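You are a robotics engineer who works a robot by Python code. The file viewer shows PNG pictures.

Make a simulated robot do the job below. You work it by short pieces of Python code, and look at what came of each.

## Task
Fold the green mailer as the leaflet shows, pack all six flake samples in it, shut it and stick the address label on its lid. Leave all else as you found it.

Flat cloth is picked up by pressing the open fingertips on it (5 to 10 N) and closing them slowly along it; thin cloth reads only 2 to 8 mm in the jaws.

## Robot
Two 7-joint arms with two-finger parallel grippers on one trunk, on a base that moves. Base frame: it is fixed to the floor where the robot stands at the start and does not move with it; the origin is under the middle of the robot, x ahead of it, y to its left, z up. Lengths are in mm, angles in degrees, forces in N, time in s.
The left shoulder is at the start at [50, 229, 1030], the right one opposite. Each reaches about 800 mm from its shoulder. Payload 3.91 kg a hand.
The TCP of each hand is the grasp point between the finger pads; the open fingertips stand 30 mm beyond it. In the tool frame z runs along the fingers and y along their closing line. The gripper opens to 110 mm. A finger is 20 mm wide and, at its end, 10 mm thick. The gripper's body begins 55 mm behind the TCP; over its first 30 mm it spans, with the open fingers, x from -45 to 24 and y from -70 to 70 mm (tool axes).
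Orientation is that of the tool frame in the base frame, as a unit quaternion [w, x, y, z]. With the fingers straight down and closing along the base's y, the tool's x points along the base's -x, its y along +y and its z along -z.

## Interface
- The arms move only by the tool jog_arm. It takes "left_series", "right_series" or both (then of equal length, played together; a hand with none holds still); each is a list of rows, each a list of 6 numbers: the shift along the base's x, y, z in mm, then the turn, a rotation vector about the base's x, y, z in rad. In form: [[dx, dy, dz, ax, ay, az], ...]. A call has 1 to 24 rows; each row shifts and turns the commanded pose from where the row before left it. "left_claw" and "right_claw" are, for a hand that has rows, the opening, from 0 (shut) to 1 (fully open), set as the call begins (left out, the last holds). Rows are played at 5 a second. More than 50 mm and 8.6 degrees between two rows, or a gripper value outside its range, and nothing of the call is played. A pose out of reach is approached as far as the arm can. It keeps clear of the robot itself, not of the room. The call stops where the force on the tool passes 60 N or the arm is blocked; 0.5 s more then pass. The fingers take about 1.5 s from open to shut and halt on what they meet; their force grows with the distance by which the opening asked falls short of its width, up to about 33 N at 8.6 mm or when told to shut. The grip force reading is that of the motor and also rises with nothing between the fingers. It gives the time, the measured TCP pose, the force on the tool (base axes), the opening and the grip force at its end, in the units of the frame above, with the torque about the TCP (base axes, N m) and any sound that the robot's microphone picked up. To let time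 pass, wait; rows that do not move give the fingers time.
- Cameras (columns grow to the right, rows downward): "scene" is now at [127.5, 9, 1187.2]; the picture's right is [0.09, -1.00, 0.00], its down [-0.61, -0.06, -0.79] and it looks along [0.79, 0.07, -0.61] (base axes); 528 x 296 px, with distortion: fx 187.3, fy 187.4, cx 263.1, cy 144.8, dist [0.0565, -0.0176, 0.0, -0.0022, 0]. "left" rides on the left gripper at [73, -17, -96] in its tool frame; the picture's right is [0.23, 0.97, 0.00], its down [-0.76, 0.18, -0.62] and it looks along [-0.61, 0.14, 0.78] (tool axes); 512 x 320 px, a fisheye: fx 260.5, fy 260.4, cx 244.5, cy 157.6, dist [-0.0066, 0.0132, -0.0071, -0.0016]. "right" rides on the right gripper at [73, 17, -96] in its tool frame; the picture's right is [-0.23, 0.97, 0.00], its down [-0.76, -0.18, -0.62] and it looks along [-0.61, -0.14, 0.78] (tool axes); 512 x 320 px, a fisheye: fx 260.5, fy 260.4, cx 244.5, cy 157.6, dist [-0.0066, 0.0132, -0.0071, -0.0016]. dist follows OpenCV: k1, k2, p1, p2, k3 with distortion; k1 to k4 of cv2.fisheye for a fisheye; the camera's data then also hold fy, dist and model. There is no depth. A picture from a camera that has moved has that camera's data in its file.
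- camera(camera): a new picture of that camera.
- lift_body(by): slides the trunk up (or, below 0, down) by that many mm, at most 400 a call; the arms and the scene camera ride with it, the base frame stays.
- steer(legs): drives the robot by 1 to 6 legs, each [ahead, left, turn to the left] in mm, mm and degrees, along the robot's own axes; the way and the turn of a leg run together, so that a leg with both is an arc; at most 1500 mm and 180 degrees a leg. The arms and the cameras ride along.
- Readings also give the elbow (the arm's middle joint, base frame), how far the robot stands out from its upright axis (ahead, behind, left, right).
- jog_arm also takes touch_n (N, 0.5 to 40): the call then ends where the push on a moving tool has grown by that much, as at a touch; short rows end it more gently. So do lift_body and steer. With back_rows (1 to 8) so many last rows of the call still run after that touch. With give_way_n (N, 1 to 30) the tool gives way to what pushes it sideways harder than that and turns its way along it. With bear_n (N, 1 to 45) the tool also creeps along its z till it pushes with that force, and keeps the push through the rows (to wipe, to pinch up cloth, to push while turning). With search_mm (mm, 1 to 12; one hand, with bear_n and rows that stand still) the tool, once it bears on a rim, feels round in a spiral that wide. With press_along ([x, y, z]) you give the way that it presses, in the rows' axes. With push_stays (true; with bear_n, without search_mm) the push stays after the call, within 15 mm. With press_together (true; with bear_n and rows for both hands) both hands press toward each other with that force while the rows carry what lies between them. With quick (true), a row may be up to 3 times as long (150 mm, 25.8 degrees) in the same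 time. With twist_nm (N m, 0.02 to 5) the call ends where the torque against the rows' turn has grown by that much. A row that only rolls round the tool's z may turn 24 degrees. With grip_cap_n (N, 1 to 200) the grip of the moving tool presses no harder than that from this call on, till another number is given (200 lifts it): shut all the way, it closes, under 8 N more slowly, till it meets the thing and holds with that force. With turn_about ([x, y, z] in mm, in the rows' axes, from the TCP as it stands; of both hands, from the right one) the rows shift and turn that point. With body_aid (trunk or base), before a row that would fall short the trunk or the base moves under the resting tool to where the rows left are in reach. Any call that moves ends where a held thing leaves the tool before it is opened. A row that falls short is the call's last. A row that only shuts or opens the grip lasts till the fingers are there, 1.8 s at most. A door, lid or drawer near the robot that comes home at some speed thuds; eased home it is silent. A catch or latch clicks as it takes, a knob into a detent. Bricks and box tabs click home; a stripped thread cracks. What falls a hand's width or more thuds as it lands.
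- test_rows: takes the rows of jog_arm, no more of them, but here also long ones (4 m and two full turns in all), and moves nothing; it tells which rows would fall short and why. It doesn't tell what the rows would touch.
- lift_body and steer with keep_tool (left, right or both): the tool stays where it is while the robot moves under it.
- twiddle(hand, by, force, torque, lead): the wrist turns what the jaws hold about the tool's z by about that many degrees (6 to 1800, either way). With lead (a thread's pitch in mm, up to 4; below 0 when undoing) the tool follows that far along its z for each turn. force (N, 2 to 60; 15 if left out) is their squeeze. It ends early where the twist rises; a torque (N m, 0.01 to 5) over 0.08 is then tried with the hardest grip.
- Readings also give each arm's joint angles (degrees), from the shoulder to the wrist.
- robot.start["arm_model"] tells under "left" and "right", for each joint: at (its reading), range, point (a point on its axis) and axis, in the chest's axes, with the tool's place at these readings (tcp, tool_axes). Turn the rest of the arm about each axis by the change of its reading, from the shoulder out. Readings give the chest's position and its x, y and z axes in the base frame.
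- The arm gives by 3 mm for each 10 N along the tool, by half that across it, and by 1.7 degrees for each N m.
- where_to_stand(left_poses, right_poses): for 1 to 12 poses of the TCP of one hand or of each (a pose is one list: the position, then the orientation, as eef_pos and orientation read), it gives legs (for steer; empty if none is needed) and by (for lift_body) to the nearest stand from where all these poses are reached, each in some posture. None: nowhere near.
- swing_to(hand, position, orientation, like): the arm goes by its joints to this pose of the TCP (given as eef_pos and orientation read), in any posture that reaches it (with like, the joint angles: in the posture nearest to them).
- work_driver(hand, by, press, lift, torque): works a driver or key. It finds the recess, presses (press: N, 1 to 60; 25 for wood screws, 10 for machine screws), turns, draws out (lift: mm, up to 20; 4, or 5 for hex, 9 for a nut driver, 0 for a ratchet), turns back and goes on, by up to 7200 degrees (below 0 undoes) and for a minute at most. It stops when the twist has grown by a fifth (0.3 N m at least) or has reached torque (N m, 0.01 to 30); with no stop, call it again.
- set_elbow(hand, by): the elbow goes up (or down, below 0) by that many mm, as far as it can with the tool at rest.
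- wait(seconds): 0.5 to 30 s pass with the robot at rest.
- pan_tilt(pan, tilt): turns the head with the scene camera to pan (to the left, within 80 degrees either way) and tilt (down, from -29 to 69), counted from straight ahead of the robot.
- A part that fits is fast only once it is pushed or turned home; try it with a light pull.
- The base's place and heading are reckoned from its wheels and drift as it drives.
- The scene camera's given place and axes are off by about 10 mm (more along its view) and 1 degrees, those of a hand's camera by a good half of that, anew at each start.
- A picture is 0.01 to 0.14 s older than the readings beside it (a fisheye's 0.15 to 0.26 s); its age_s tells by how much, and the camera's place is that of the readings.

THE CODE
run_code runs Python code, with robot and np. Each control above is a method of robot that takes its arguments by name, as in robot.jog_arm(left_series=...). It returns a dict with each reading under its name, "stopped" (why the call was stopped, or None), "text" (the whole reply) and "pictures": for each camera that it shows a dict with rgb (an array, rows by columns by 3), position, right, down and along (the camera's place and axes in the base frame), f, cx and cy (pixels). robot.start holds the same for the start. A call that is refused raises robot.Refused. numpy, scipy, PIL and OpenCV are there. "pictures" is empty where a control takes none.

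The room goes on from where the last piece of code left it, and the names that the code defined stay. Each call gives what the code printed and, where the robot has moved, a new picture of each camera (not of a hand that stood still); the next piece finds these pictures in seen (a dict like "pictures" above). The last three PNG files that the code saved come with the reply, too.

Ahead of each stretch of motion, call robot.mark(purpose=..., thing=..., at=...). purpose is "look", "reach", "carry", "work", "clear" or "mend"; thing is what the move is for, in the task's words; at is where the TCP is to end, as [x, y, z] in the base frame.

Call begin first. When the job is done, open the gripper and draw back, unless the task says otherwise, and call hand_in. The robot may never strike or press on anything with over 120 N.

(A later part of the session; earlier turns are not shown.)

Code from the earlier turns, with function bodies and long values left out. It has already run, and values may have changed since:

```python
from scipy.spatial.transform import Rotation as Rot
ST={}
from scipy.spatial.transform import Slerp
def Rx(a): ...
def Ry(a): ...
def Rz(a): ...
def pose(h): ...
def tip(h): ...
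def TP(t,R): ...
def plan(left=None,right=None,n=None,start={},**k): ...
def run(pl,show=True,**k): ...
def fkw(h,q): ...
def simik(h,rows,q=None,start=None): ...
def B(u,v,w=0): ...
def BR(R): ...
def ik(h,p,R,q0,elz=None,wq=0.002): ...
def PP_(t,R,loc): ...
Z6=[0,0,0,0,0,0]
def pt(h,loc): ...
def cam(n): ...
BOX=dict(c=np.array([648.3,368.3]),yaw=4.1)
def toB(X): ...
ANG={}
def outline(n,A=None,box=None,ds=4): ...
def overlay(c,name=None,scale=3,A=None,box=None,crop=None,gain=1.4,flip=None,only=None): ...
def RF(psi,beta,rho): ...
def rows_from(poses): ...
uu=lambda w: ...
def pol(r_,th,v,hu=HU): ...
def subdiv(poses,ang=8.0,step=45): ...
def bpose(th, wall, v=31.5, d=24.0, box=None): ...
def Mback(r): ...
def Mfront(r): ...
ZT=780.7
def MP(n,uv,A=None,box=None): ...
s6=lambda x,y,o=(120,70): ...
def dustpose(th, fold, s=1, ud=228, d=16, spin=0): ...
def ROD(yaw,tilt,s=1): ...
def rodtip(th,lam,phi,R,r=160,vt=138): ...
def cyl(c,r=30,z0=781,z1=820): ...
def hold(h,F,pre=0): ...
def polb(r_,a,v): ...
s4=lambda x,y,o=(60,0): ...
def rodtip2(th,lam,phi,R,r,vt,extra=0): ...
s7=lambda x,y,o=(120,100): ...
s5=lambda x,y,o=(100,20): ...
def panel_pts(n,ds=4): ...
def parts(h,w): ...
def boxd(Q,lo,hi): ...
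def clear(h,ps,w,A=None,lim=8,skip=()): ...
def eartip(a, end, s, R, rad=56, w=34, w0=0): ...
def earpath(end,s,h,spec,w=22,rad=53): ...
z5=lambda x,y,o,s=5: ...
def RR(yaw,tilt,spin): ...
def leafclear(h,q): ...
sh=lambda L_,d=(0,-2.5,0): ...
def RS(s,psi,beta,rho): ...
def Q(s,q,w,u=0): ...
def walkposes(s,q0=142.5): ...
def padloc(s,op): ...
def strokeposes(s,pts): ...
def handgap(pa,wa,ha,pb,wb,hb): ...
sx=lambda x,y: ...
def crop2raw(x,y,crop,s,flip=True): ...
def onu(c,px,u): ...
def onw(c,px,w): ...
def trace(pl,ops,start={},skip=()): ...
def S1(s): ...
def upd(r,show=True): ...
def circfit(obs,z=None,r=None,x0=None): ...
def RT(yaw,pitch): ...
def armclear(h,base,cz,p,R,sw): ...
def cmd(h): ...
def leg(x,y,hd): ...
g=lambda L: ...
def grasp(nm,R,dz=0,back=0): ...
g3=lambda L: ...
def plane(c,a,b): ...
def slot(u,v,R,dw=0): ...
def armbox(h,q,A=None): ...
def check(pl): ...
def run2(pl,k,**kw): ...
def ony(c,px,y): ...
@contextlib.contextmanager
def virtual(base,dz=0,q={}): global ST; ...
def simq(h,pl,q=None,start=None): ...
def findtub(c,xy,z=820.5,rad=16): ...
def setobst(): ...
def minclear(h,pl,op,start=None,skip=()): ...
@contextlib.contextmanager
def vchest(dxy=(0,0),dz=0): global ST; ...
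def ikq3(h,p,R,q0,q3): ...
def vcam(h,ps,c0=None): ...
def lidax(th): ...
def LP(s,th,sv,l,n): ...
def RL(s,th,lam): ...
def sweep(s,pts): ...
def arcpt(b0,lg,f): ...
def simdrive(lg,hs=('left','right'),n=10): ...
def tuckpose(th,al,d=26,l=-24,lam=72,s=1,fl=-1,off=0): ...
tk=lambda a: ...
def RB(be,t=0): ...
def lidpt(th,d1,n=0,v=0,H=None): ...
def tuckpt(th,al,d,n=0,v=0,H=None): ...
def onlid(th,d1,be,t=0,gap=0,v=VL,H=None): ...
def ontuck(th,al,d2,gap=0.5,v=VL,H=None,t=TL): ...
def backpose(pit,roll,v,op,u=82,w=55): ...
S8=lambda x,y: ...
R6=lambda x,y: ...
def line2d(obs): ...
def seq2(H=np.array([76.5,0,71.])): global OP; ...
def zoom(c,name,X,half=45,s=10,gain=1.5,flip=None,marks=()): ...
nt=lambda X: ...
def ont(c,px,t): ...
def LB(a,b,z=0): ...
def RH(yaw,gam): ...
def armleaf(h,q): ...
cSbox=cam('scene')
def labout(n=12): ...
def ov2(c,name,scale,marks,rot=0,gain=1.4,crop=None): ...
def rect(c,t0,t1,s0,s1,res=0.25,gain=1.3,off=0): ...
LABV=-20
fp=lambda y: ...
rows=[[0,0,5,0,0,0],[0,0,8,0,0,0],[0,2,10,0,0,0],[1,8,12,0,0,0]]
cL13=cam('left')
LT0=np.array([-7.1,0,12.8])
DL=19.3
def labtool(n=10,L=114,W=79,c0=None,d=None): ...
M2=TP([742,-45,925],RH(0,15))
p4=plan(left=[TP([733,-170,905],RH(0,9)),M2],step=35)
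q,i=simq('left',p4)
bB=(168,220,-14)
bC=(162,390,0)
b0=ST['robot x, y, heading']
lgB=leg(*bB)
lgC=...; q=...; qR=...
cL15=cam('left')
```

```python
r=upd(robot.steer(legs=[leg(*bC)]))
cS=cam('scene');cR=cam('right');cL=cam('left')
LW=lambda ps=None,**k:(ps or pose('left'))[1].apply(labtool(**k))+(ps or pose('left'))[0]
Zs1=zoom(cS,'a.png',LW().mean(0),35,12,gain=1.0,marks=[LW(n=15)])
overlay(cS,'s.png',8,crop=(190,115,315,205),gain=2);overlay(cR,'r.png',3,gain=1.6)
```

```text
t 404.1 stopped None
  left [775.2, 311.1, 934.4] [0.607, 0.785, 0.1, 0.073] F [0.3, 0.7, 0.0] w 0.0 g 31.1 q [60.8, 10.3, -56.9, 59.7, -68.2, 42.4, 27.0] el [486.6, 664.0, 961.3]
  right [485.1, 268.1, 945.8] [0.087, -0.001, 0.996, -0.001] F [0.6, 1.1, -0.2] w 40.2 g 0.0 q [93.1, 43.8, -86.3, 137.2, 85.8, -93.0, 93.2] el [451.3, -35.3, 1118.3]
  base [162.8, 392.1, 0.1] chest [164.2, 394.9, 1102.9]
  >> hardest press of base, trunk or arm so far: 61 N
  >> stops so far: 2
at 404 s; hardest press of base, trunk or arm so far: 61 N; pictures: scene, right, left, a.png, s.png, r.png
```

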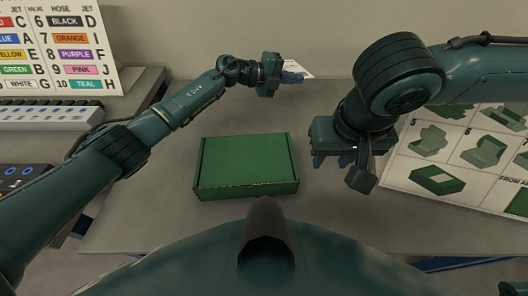

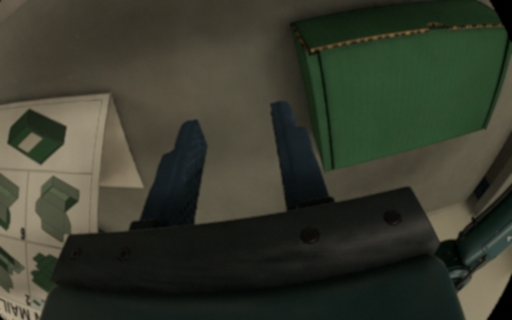

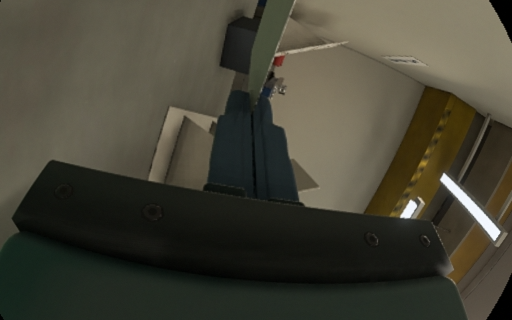

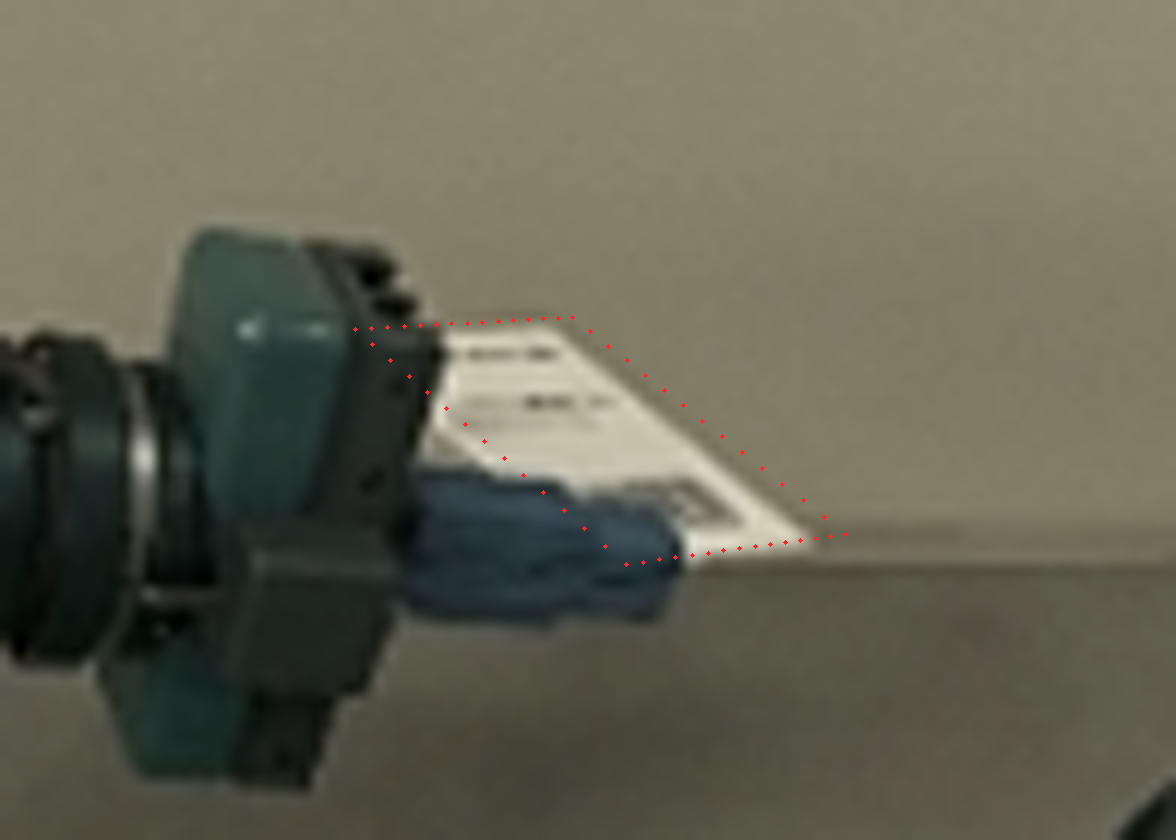

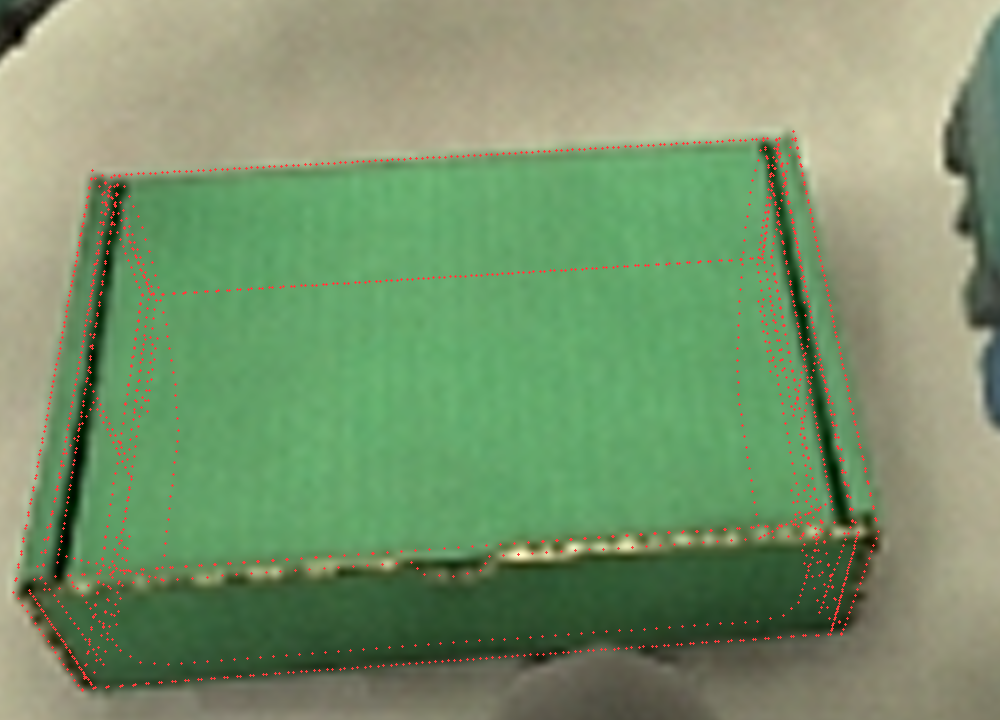

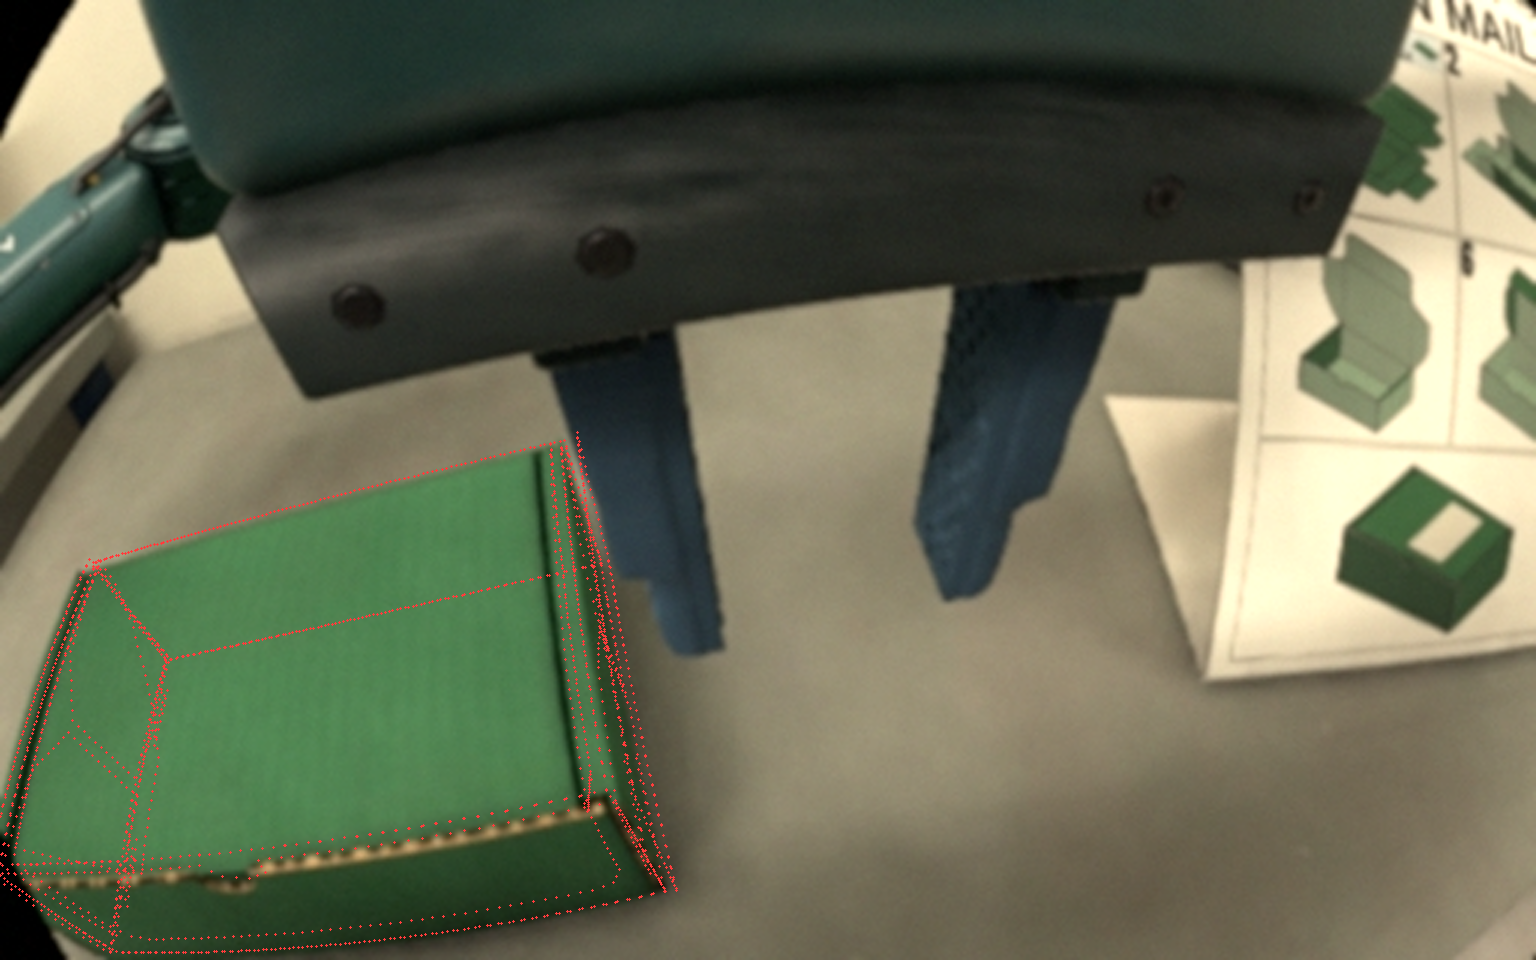

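```python
BOX['c']=B(-2,1.5)[:2];ANG.update(back=91,lid=90.7);setobst()
LWD=78;SL=1.7
lidw=lambda u:72.5-(74.5-u)*np.tan(np.radians(SL))
def labpose(phi,dw=0,du=0,dv=0,dyaw=0):
    R=BR(Rz(dyaw)*Ry(-SL)*Rx(phi)*RH(-DL,0));d=np.radians(DL)
    loc=LT0+57*np.array([np.cos(d),0,-np.sin(d)])+LWD*np.array([np.sin(d),0,np.cos(d)])
    return PP_(B(du,LABV-LWD/2+dv,lidw(0)+dw),R,loc)
for phi in (20,24,27,30,33):
    ps=labpose(phi);print(phi,toB(ps[0]+ps[1].apply([0,0,30])).round(),clear('left',ps,0,lim=12,skip=('base',))[:6],[toB(ps[0]+ps[1].apply([x,-70,-55])).round().tolist() for x in (-27,25)])
print([toB(x).round(1).tolist() for x in LW(labpose(28),n=2,W=78)[::2]])
q,e=ik('left',*labpose(28),ST['left_joint angles']);print(q.round(),e)
Zs2=zoom(cSbox,'a.png',fkw('left',np.array([53.7,35,-54,87.4,-70.9,49,36.8]))[1]*0+np.array([690,560,1000]),30,14,gain=1.5)
```

```text
20 [-57.  -3.  89.] ['tip-/lid:10', 'body/lid:-15', 'body/efL:-9', 'body/ebL:5', 'body/outL:-13', 'body/strL:-15'] [[-53.0, 105.0, 54.0], [-4.0, 88.0, 49.0]]
24 [-57.  -5.  93.] ['body/lid:-7', 'body/efL:1', 'body/outL:-1', 'body/strL:-4', 'body/inL:-4', 'body/dustL:-1'] [[-53.0, 105.0, 65.0], [-4.0, 89.0, 60.0]]
27 [-57.  -6.  96.] ['body/lid:-2', 'body/efL:9', 'body/outL:7', 'body/strL:4', 'body/inL:4', 'body/dustL:7'] [[-53.0, 105.0, 74.0], [-4.0, 90.0, 67.0]]
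30 [-57.  -8.  98.] ['body/lid:5', 'body/strL:12', 'body/inL:12'] [[-54.0, 105.0, 82.0], [-4.0, 90.0, 75.0]]
33 [-57.  -9. 101.] [] [[-54.0, 104.0, 91.0], [-5.0, 89.0, 83.0]]
[[-58.1, 9.9, 105.2], [55.9, 9.9, 108.6], [57.0, -59.0, 72.0], [-57.0, -59.0, 68.6]]
[ 47.  53. -62. 115. -61.  58.  31.] 8.299627836587496e-05
at 404 s; hardest press of base, trunk or arm so far: 61 N; pictures: a.png
```

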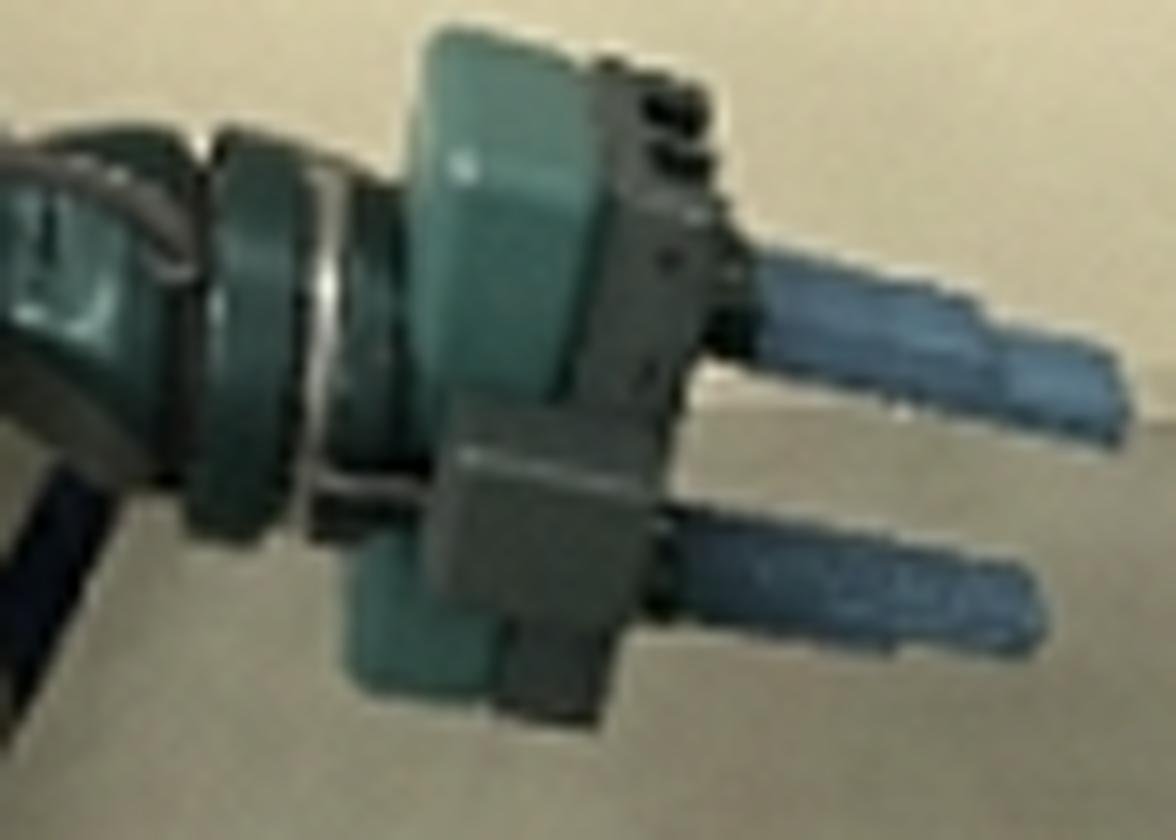

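```python
PHI=31
HV_=labpose(PHI,dw=20)
sl_=Slerp([0,1],Rot.concatenate([pose('left')[1],HV_[1]]))
Lw=[(np.array([640,410,945.]),sl_(0.5)),(HV_[0]+[25,-3,14],sl_(0.92)),HV_]
RP=lambda v,w,u=0:PP_(B(u,v,w),RB(SL,2),[-10,0,30])
RHV=RP(-92,118)
pl=plan(left=Lw,right=[(np.array([520,290,945.]),Slerp([0,1],Rot.concatenate([pose('right')[1],RHV[1]]))(0.6)),RHV],step=35)
trace(pl,{'left':0,'right':70});check(pl)
cur={h:pose(h) for h in ('left','right')}
for i in range(len(pl['left_series'])):
    for h in cur: row=pl[h+'_series'][i];cur[h]=(cur[h][0]+row[:3],Rot.from_rotvec(row[3:])*cur[h][1])
    X=LW(cur['left'],n=12);Y=cur['right'][1].inv().apply(X-cur['right'][0])
    print(round(X[:,2].min()-ZT),round(min(boxd(Y,*b).min() for b in parts('right',70).values())),end=' | ')
print(minclear('left',pl,0))
```

```text
0  l [ 210. -170.  148.] [] r [ -73. -172.  136.] [] 197
1  l [ 192. -152.  150.] [] r [ -70. -171.  135.] [] 185
2  l [ 173. -135.  152.] [] r [ -66. -170.  135.] [] 174
3  l [ 153. -119.  153.] [] r [ -62. -167.  135.] [] 163
4  l [ 133. -103.  153.] [] r [ -58. -165.  135.] [] 153
5  l [112. -88. 153.] [] r [ -53. -161.  135.] [] 144
6  l [ 91. -74. 153.] [] r [ -48. -158.  135.] [] 127
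7  l [ 69. -61. 152.] [] r [ -42. -154.  134.] [] 112
8  l [ 46. -48. 150.] [] r [ -36. -149.  134.] [] 102
9  l [ 24. -36. 146.] [] r [ -29. -141.  132.] [] 93
10  l [  1. -25. 142.] [] r [ -22. -132.  129.] [] 86
11  l [-23. -16. 136.] [] r [ -13. -121.  125.] [] 81
12  l [-46. -10. 126.] [] r [  -5. -108.  120.] [] 76
13  l [-57.  -8. 119.] [] r [  -0. -102.  118.] [] 69
left arm-box 79
right arm-box 227
left q_end [ 50.  52. -61. 117. -63.  60.  39.] maxerr 0.001 elbow [376. 858. 979.] leaflet clear (arm,hand) [400 251]
right q_end [ 92.  25. -89. 110.  90. -93.  -9.] maxerr 0.001 elbow [ 505.   54. 1112.] leaflet clear (arm,hand) [103 160]
14 rows: every row is in reach
133 253 | 134 234 | 134 214 | 134 195 | 133 176 | 132 157 | 130 129 | 128 103 | 124 82 | 119 65 | 113 59 | 106 47 | 96 41 | 88 43 | {'lid': 28}
at 404 s; hardest press of base, trunk or arm so far: 61 N; pictures: scene
```

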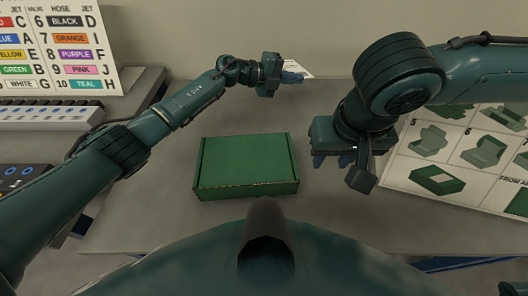

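```python
robot.mark(purpose='carry',thing='address label',at=[float(x) for x in labpose(PHI)[0]])
r=run(pl,right_claw=70/110)
cS=cam('scene');cR=cam('right');cL=cam('left');cSh,cRh2,cLh=cS,cR,cL
lidm=outline('lid')
ov2(cS,'s.png',8,[LW(n=15,W=78),lidm],gain=1.2,crop=(190,115,315,205));ov2(cR,'r.png',3,[LW(n=25,W=78),lidm],rot=2,gain=1.3);ov2(cL,'l.png',3,[LW(n=25,W=78),lidm],rot=2,gain=1.6)
```

```text
t 408.0 stopped None
  left [501.4, 458.2, 913.8] [0.491, 0.861, -0.059, -0.116] F [0.5, -0.1, 0.1] w 0.0 g 30.7 q [49.6, 52.4, -60.7, 117.2, -62.6, 60.1, 37.9] el [372.6, 856.6, 980.7]
  right [557.9, 341.7, 927.3] [0.002, 0.73, -0.683, 0.021] F [-0.8, -0.5, -0.1] w 70.0 g 0.1 q [90.3, 25.3, -88.0, 109.4, 89.1, -93.5, -9.6] el [501.1, 52.2, 1107.8]
  base [161.4, 393.9, 0.1] chest [163.2, 392.6, 1106.7]
  >> left joints allow a turn about the tool's z of: [220.0, -190.0]
  >> right joints allow a turn about the tool's z of: [180.0, -160.0]
  >> hardest press of base, trunk or arm so far: 61 N
  >> stops so far: 2
at 408 s; hardest press of base, trunk or arm so far: 61 N; pictures: scene, right, left, s.png, r.png, l.png
```

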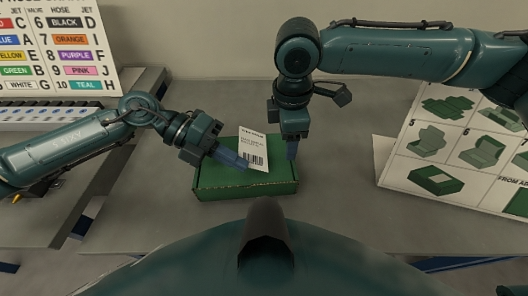

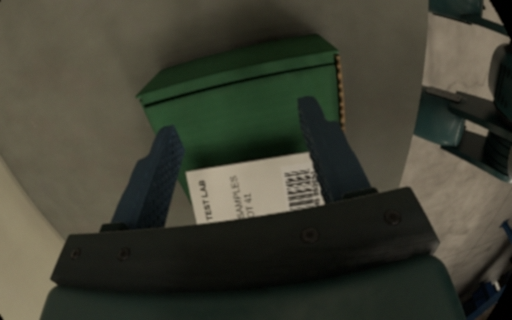

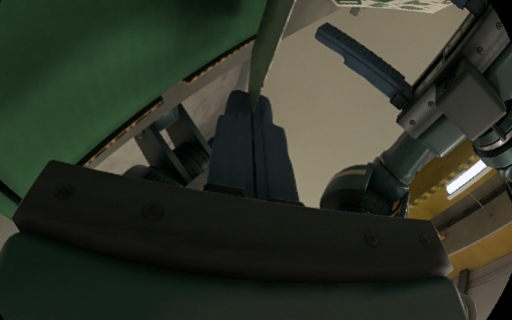

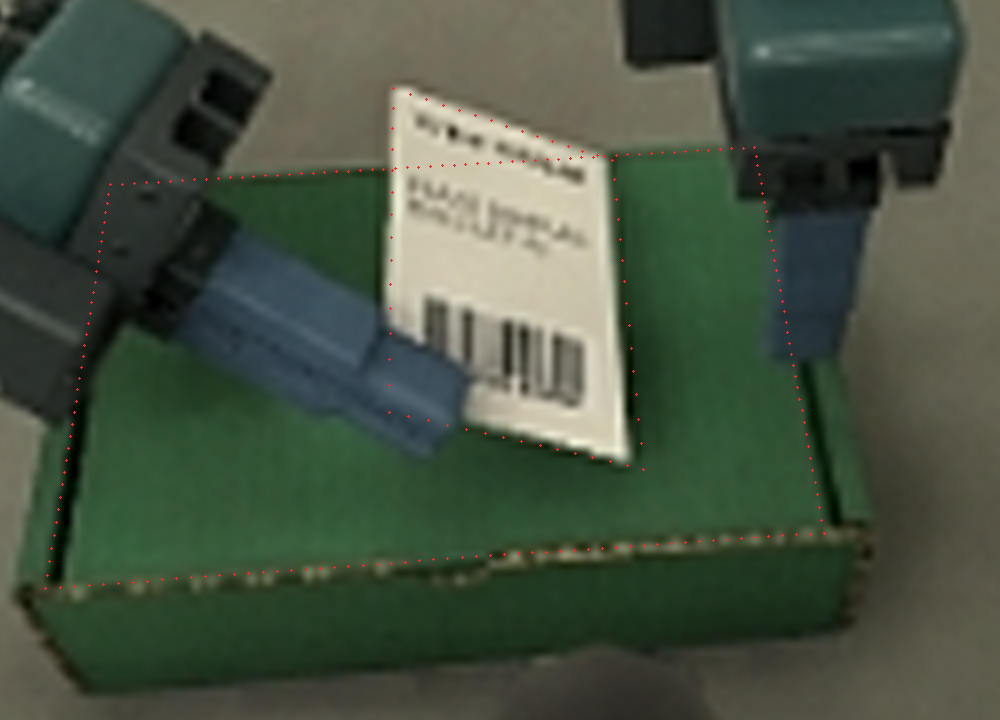

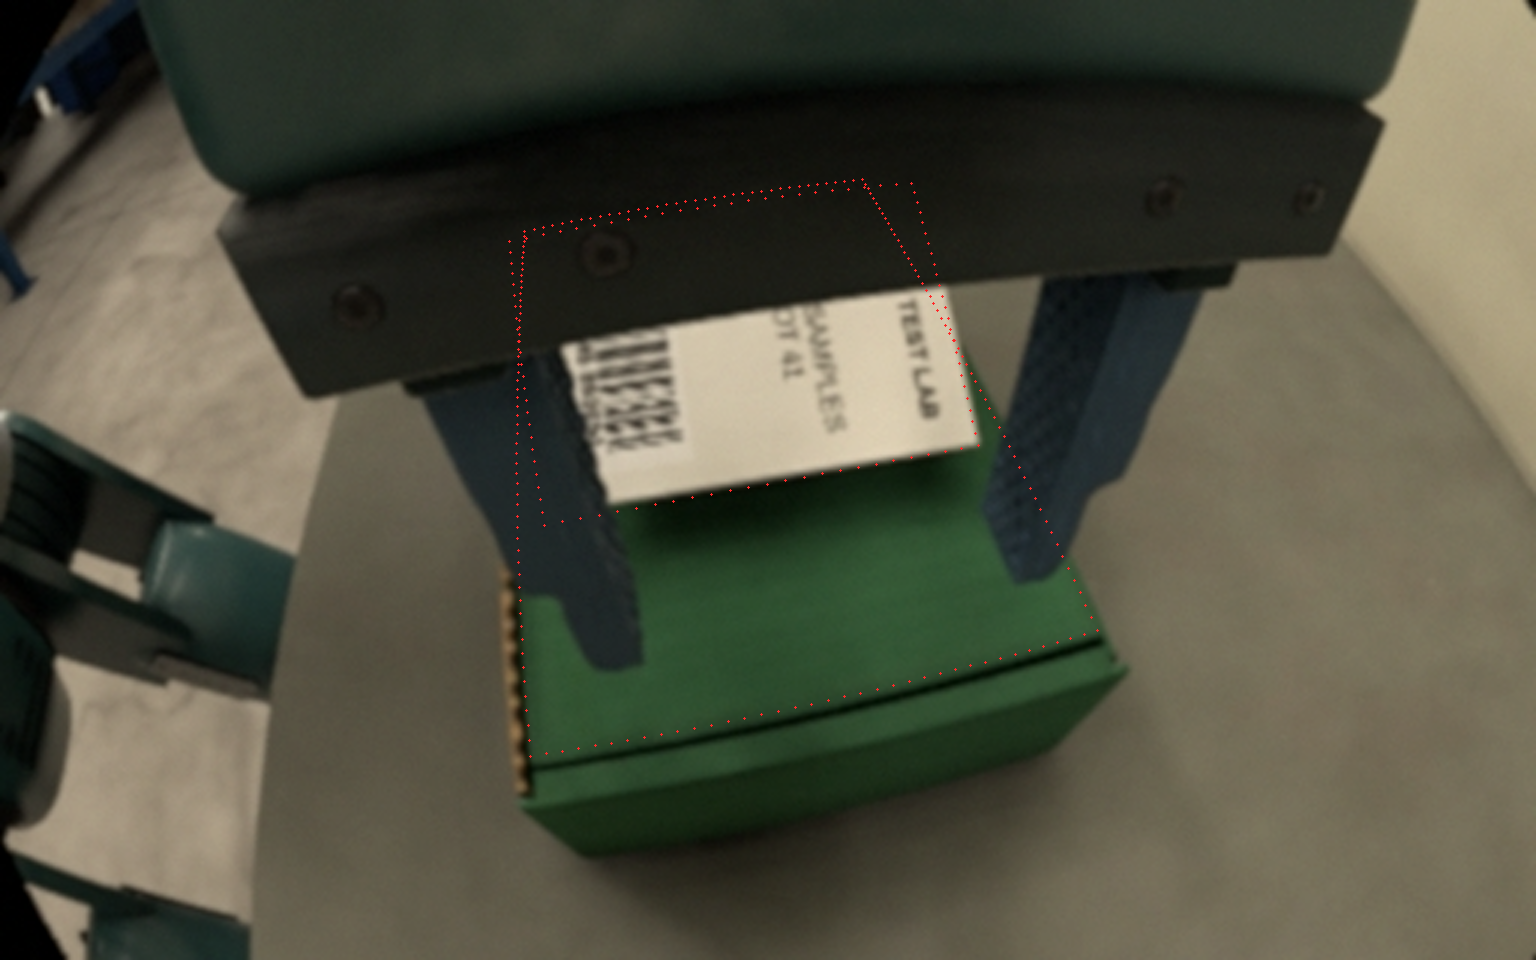

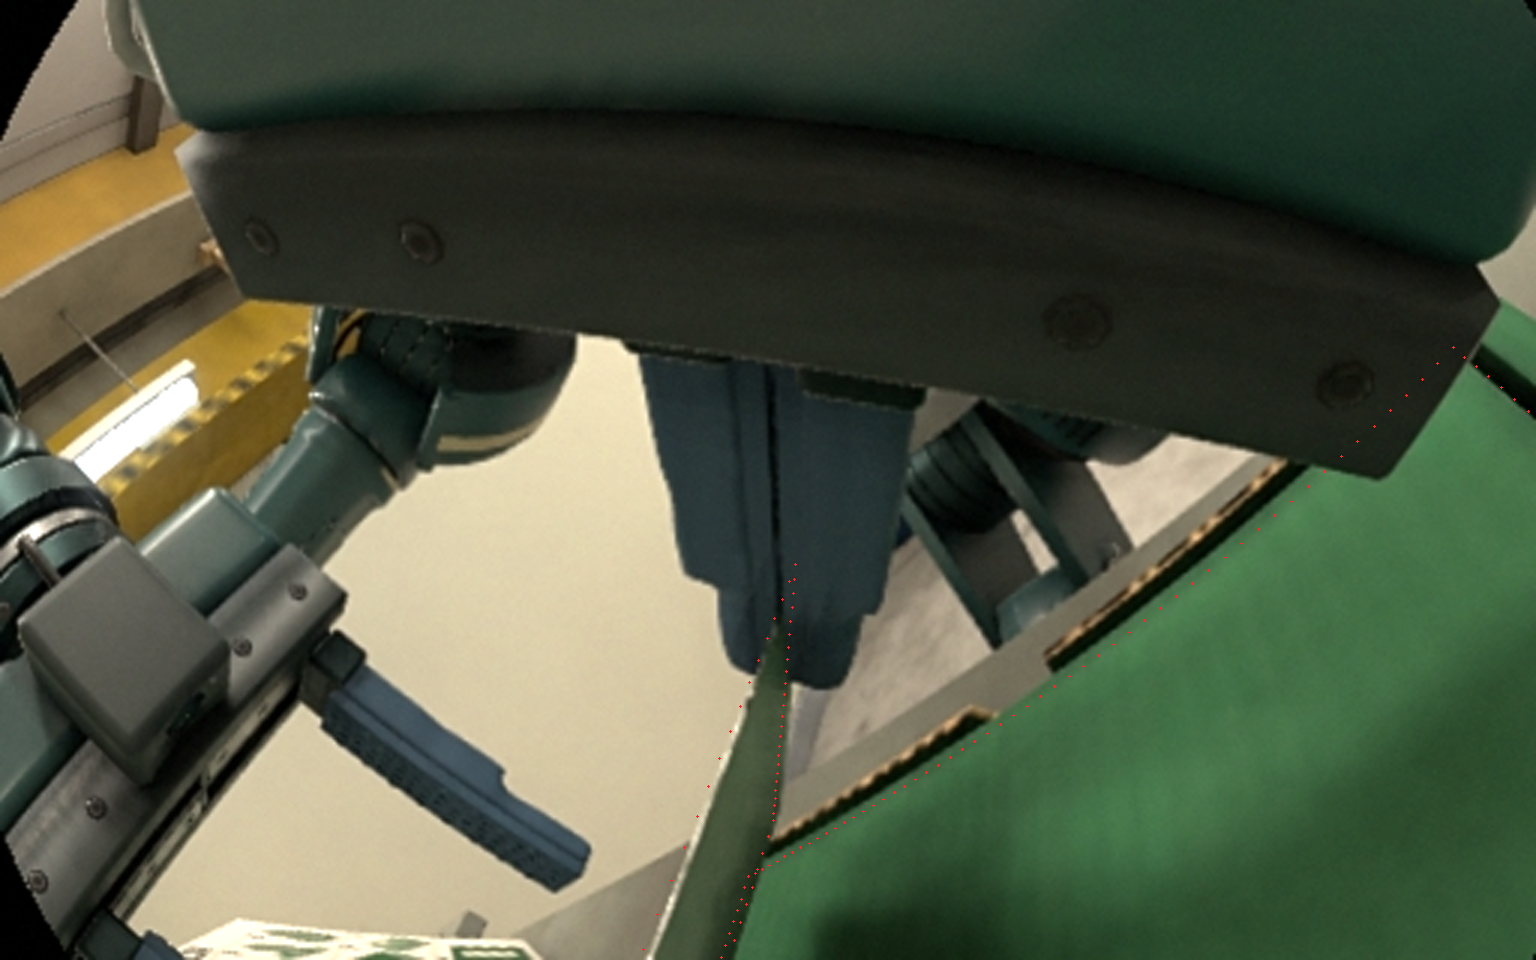

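```python
BOX['c']=B(0.7,-3)[:2];setobst()
print([toB(x).round(1).tolist() for x in LW(n=2,W=78)[::2]])
T1=labpose(PHI,dw=4)
pl=plan(left=[T1],right=[RP(-60,92)],step=14)
print(len(pl['left_series']));r=run(pl,show=False)
print([toB(x).round(1).tolist() for x in LW(n=2,W=78)[::2]],ST['left_force'])
r=upd(robot.jog_arm(left_series=[[0,0,-1.2,0,0,0]]*5,touch_n=2.0),False)
print([toB(x).round(1).tolist() for x in LW(n=2,W=78)[::2]],ST['left_force'],ST['left_torque'])
cS=cam('scene');cR=cam('right');cL=cam('left');lidm=outline('lid')
ov2(cS,'s.png',8,[LW(n=15,W=78),lidm],gain=1.2,crop=(190,115,315,205));ov2(cR,'r.png',3,[LW(n=25,W=78),lidm],rot=2,gain=1.3);ov2(cL,'l.png',3,[LW(n=25,W=78),lidm],rot=2,gain=1.6)
print(toB(pt('right',[-10,35,30])).round(1),toB(pt('right',[-10,-35,30])).round(1))
```

```text
[[-60.6, 11.1, 127.8], [53.4, 10.9, 131.0], [54.4, -56.1, 91.3], [-59.6, -56.0, 88.1]]
4
[[-55.4, 7.4, 112.1], [58.5, 7.3, 115.4], [59.6, -59.4, 75.1], [-54.3, -59.4, 71.8]] [0.8, 0.0, 0.6]
[[-56.6, 7.7, 106.8], [57.3, 7.6, 110.1], [58.4, -59.2, 69.8], [-55.5, -59.1, 66.5]] [0.3, 0.4, 0.0] [-0.04, -0.02, 0.0]
[-34.1 -60.4  93.3] [ 35.8 -60.1  95.7]
at 411 s; hardest press of base, trunk or arm so far: 61 N; pictures: scene, right, left, s.png, r.png, l.png
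```

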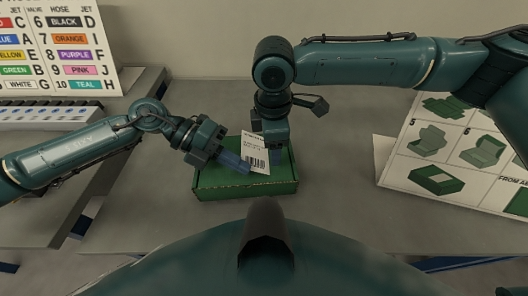

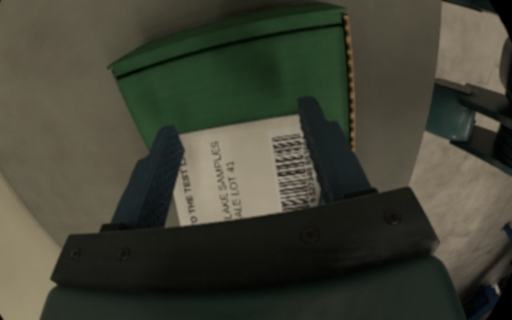

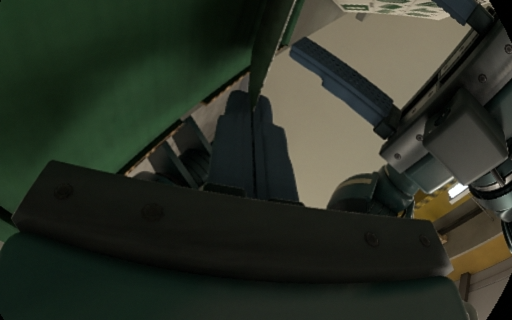

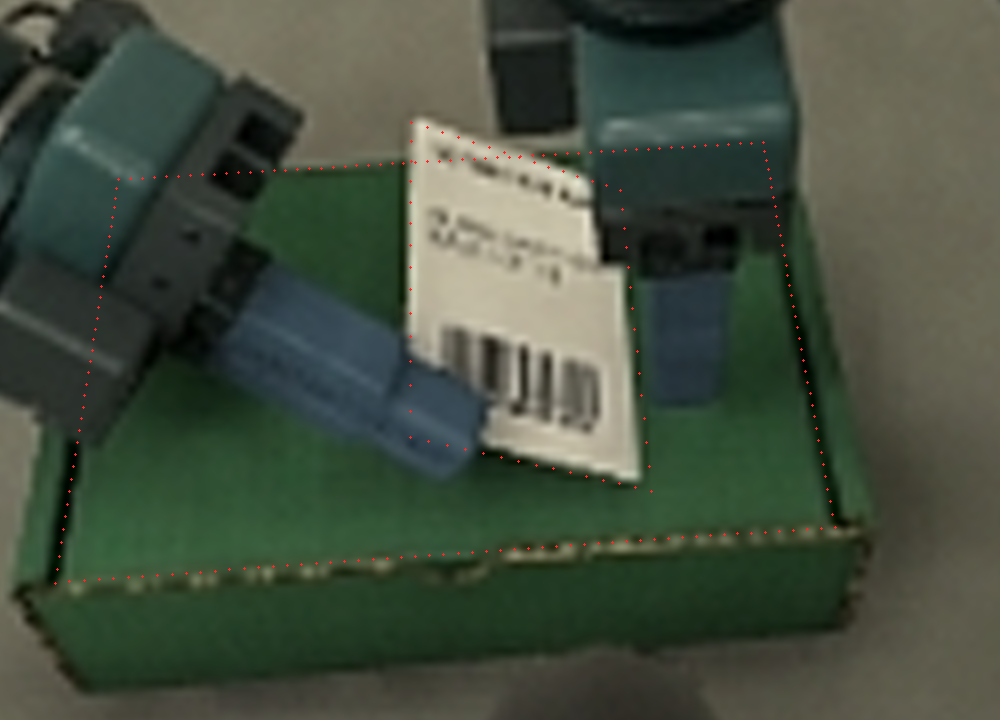

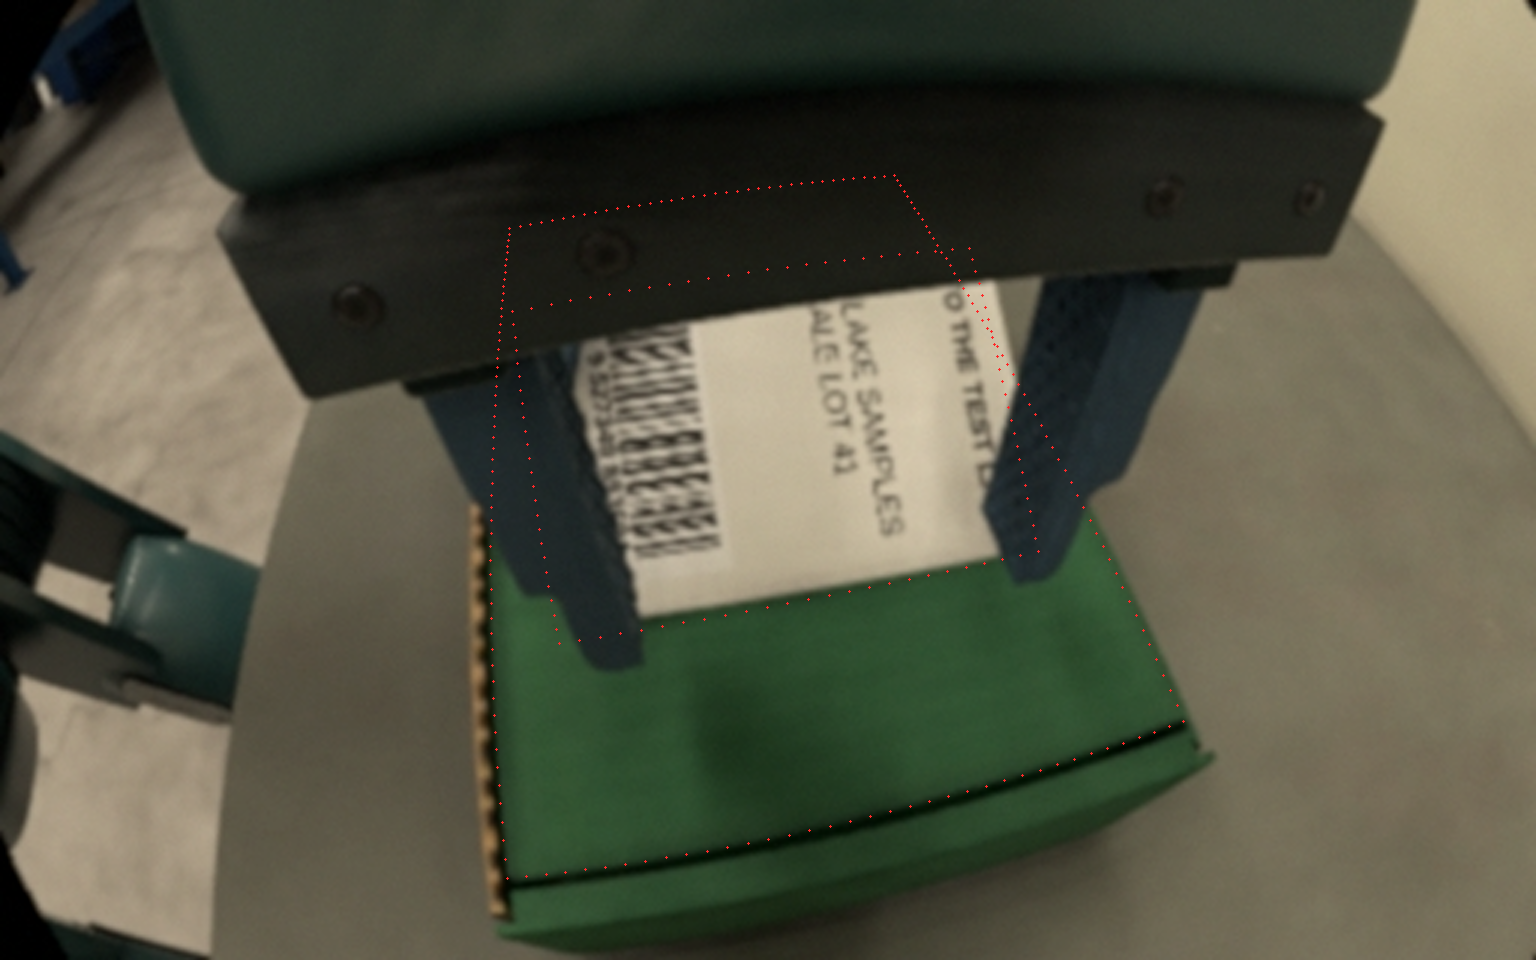

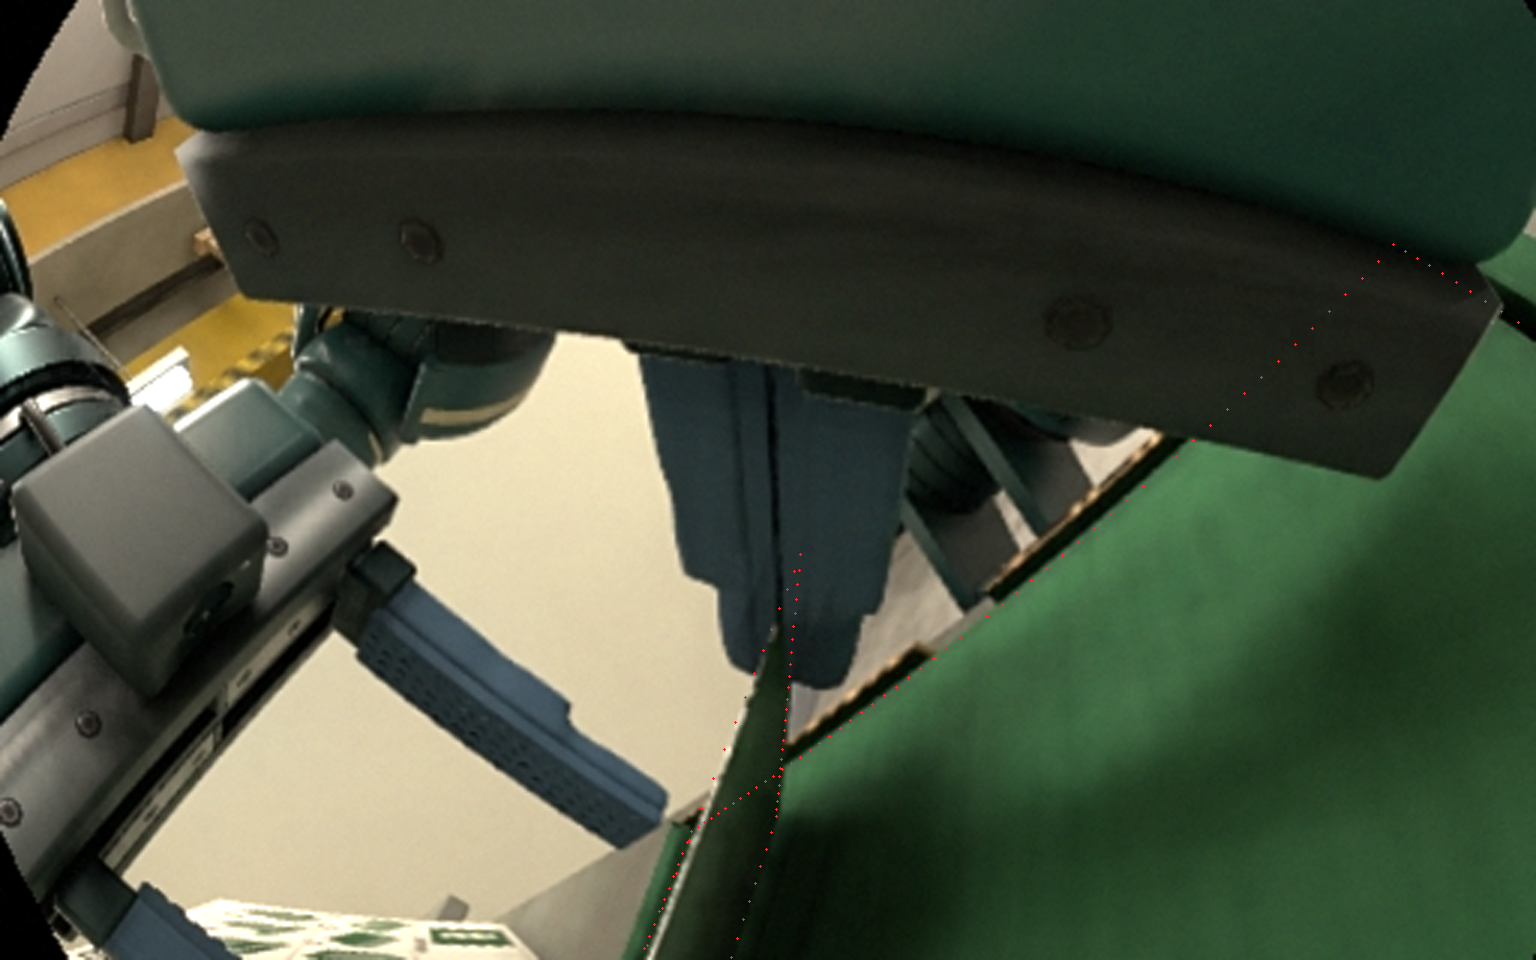

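```python
for h in ('left','right'):
    print(h,toB(pose(h)[0]).round(1),toB(tip(h)).round(1),ST[h+'_force'],ST.get(h+'_opening'),[k for k in ST if h in k] if h=='left' else '')
print(SL,DL,LWD,LT0,LABV)
print(toB(LW()).round(1) if len(LW())<20 else len(LW()))
cs={c:cam(c) for c in ('scene','left','right')}
L=LW();O=outline('lid')
ov2(cs['scene'],'s.png',8,[L,O],crop=(190,115,315,205))
ov2(cs['left'],'l.png',2,[L,O],rot=2)
ov2(cs['right'],'r.png',2,[L,O],rot=2)
```

```text
left [-45.8  16.  112.2] [-55.3  -8.2  97.3] [0.3, 0.4, 0.0] None ['left_eef_pos', 'left_orientation', 'left_force', 'left_torque', 'left_gripper_width', 'left_grasp_force', 'left_joint angles', 'left_elbow', "left joints allow a turn about the tool's z of", 'trunk travel left (down, up)']
right [-1.000e-01 -6.920e+01  1.248e+02] [  0.9 -70.2  94.8] [-0.8, 0.0, -0.4] None 
1.7 19.3 78 [-7.1  0.  12.8] -20
40
at 411 s; hardest press of base, trunk or arm so far: 61 N; pictures: s.png, l.png, r.png
```

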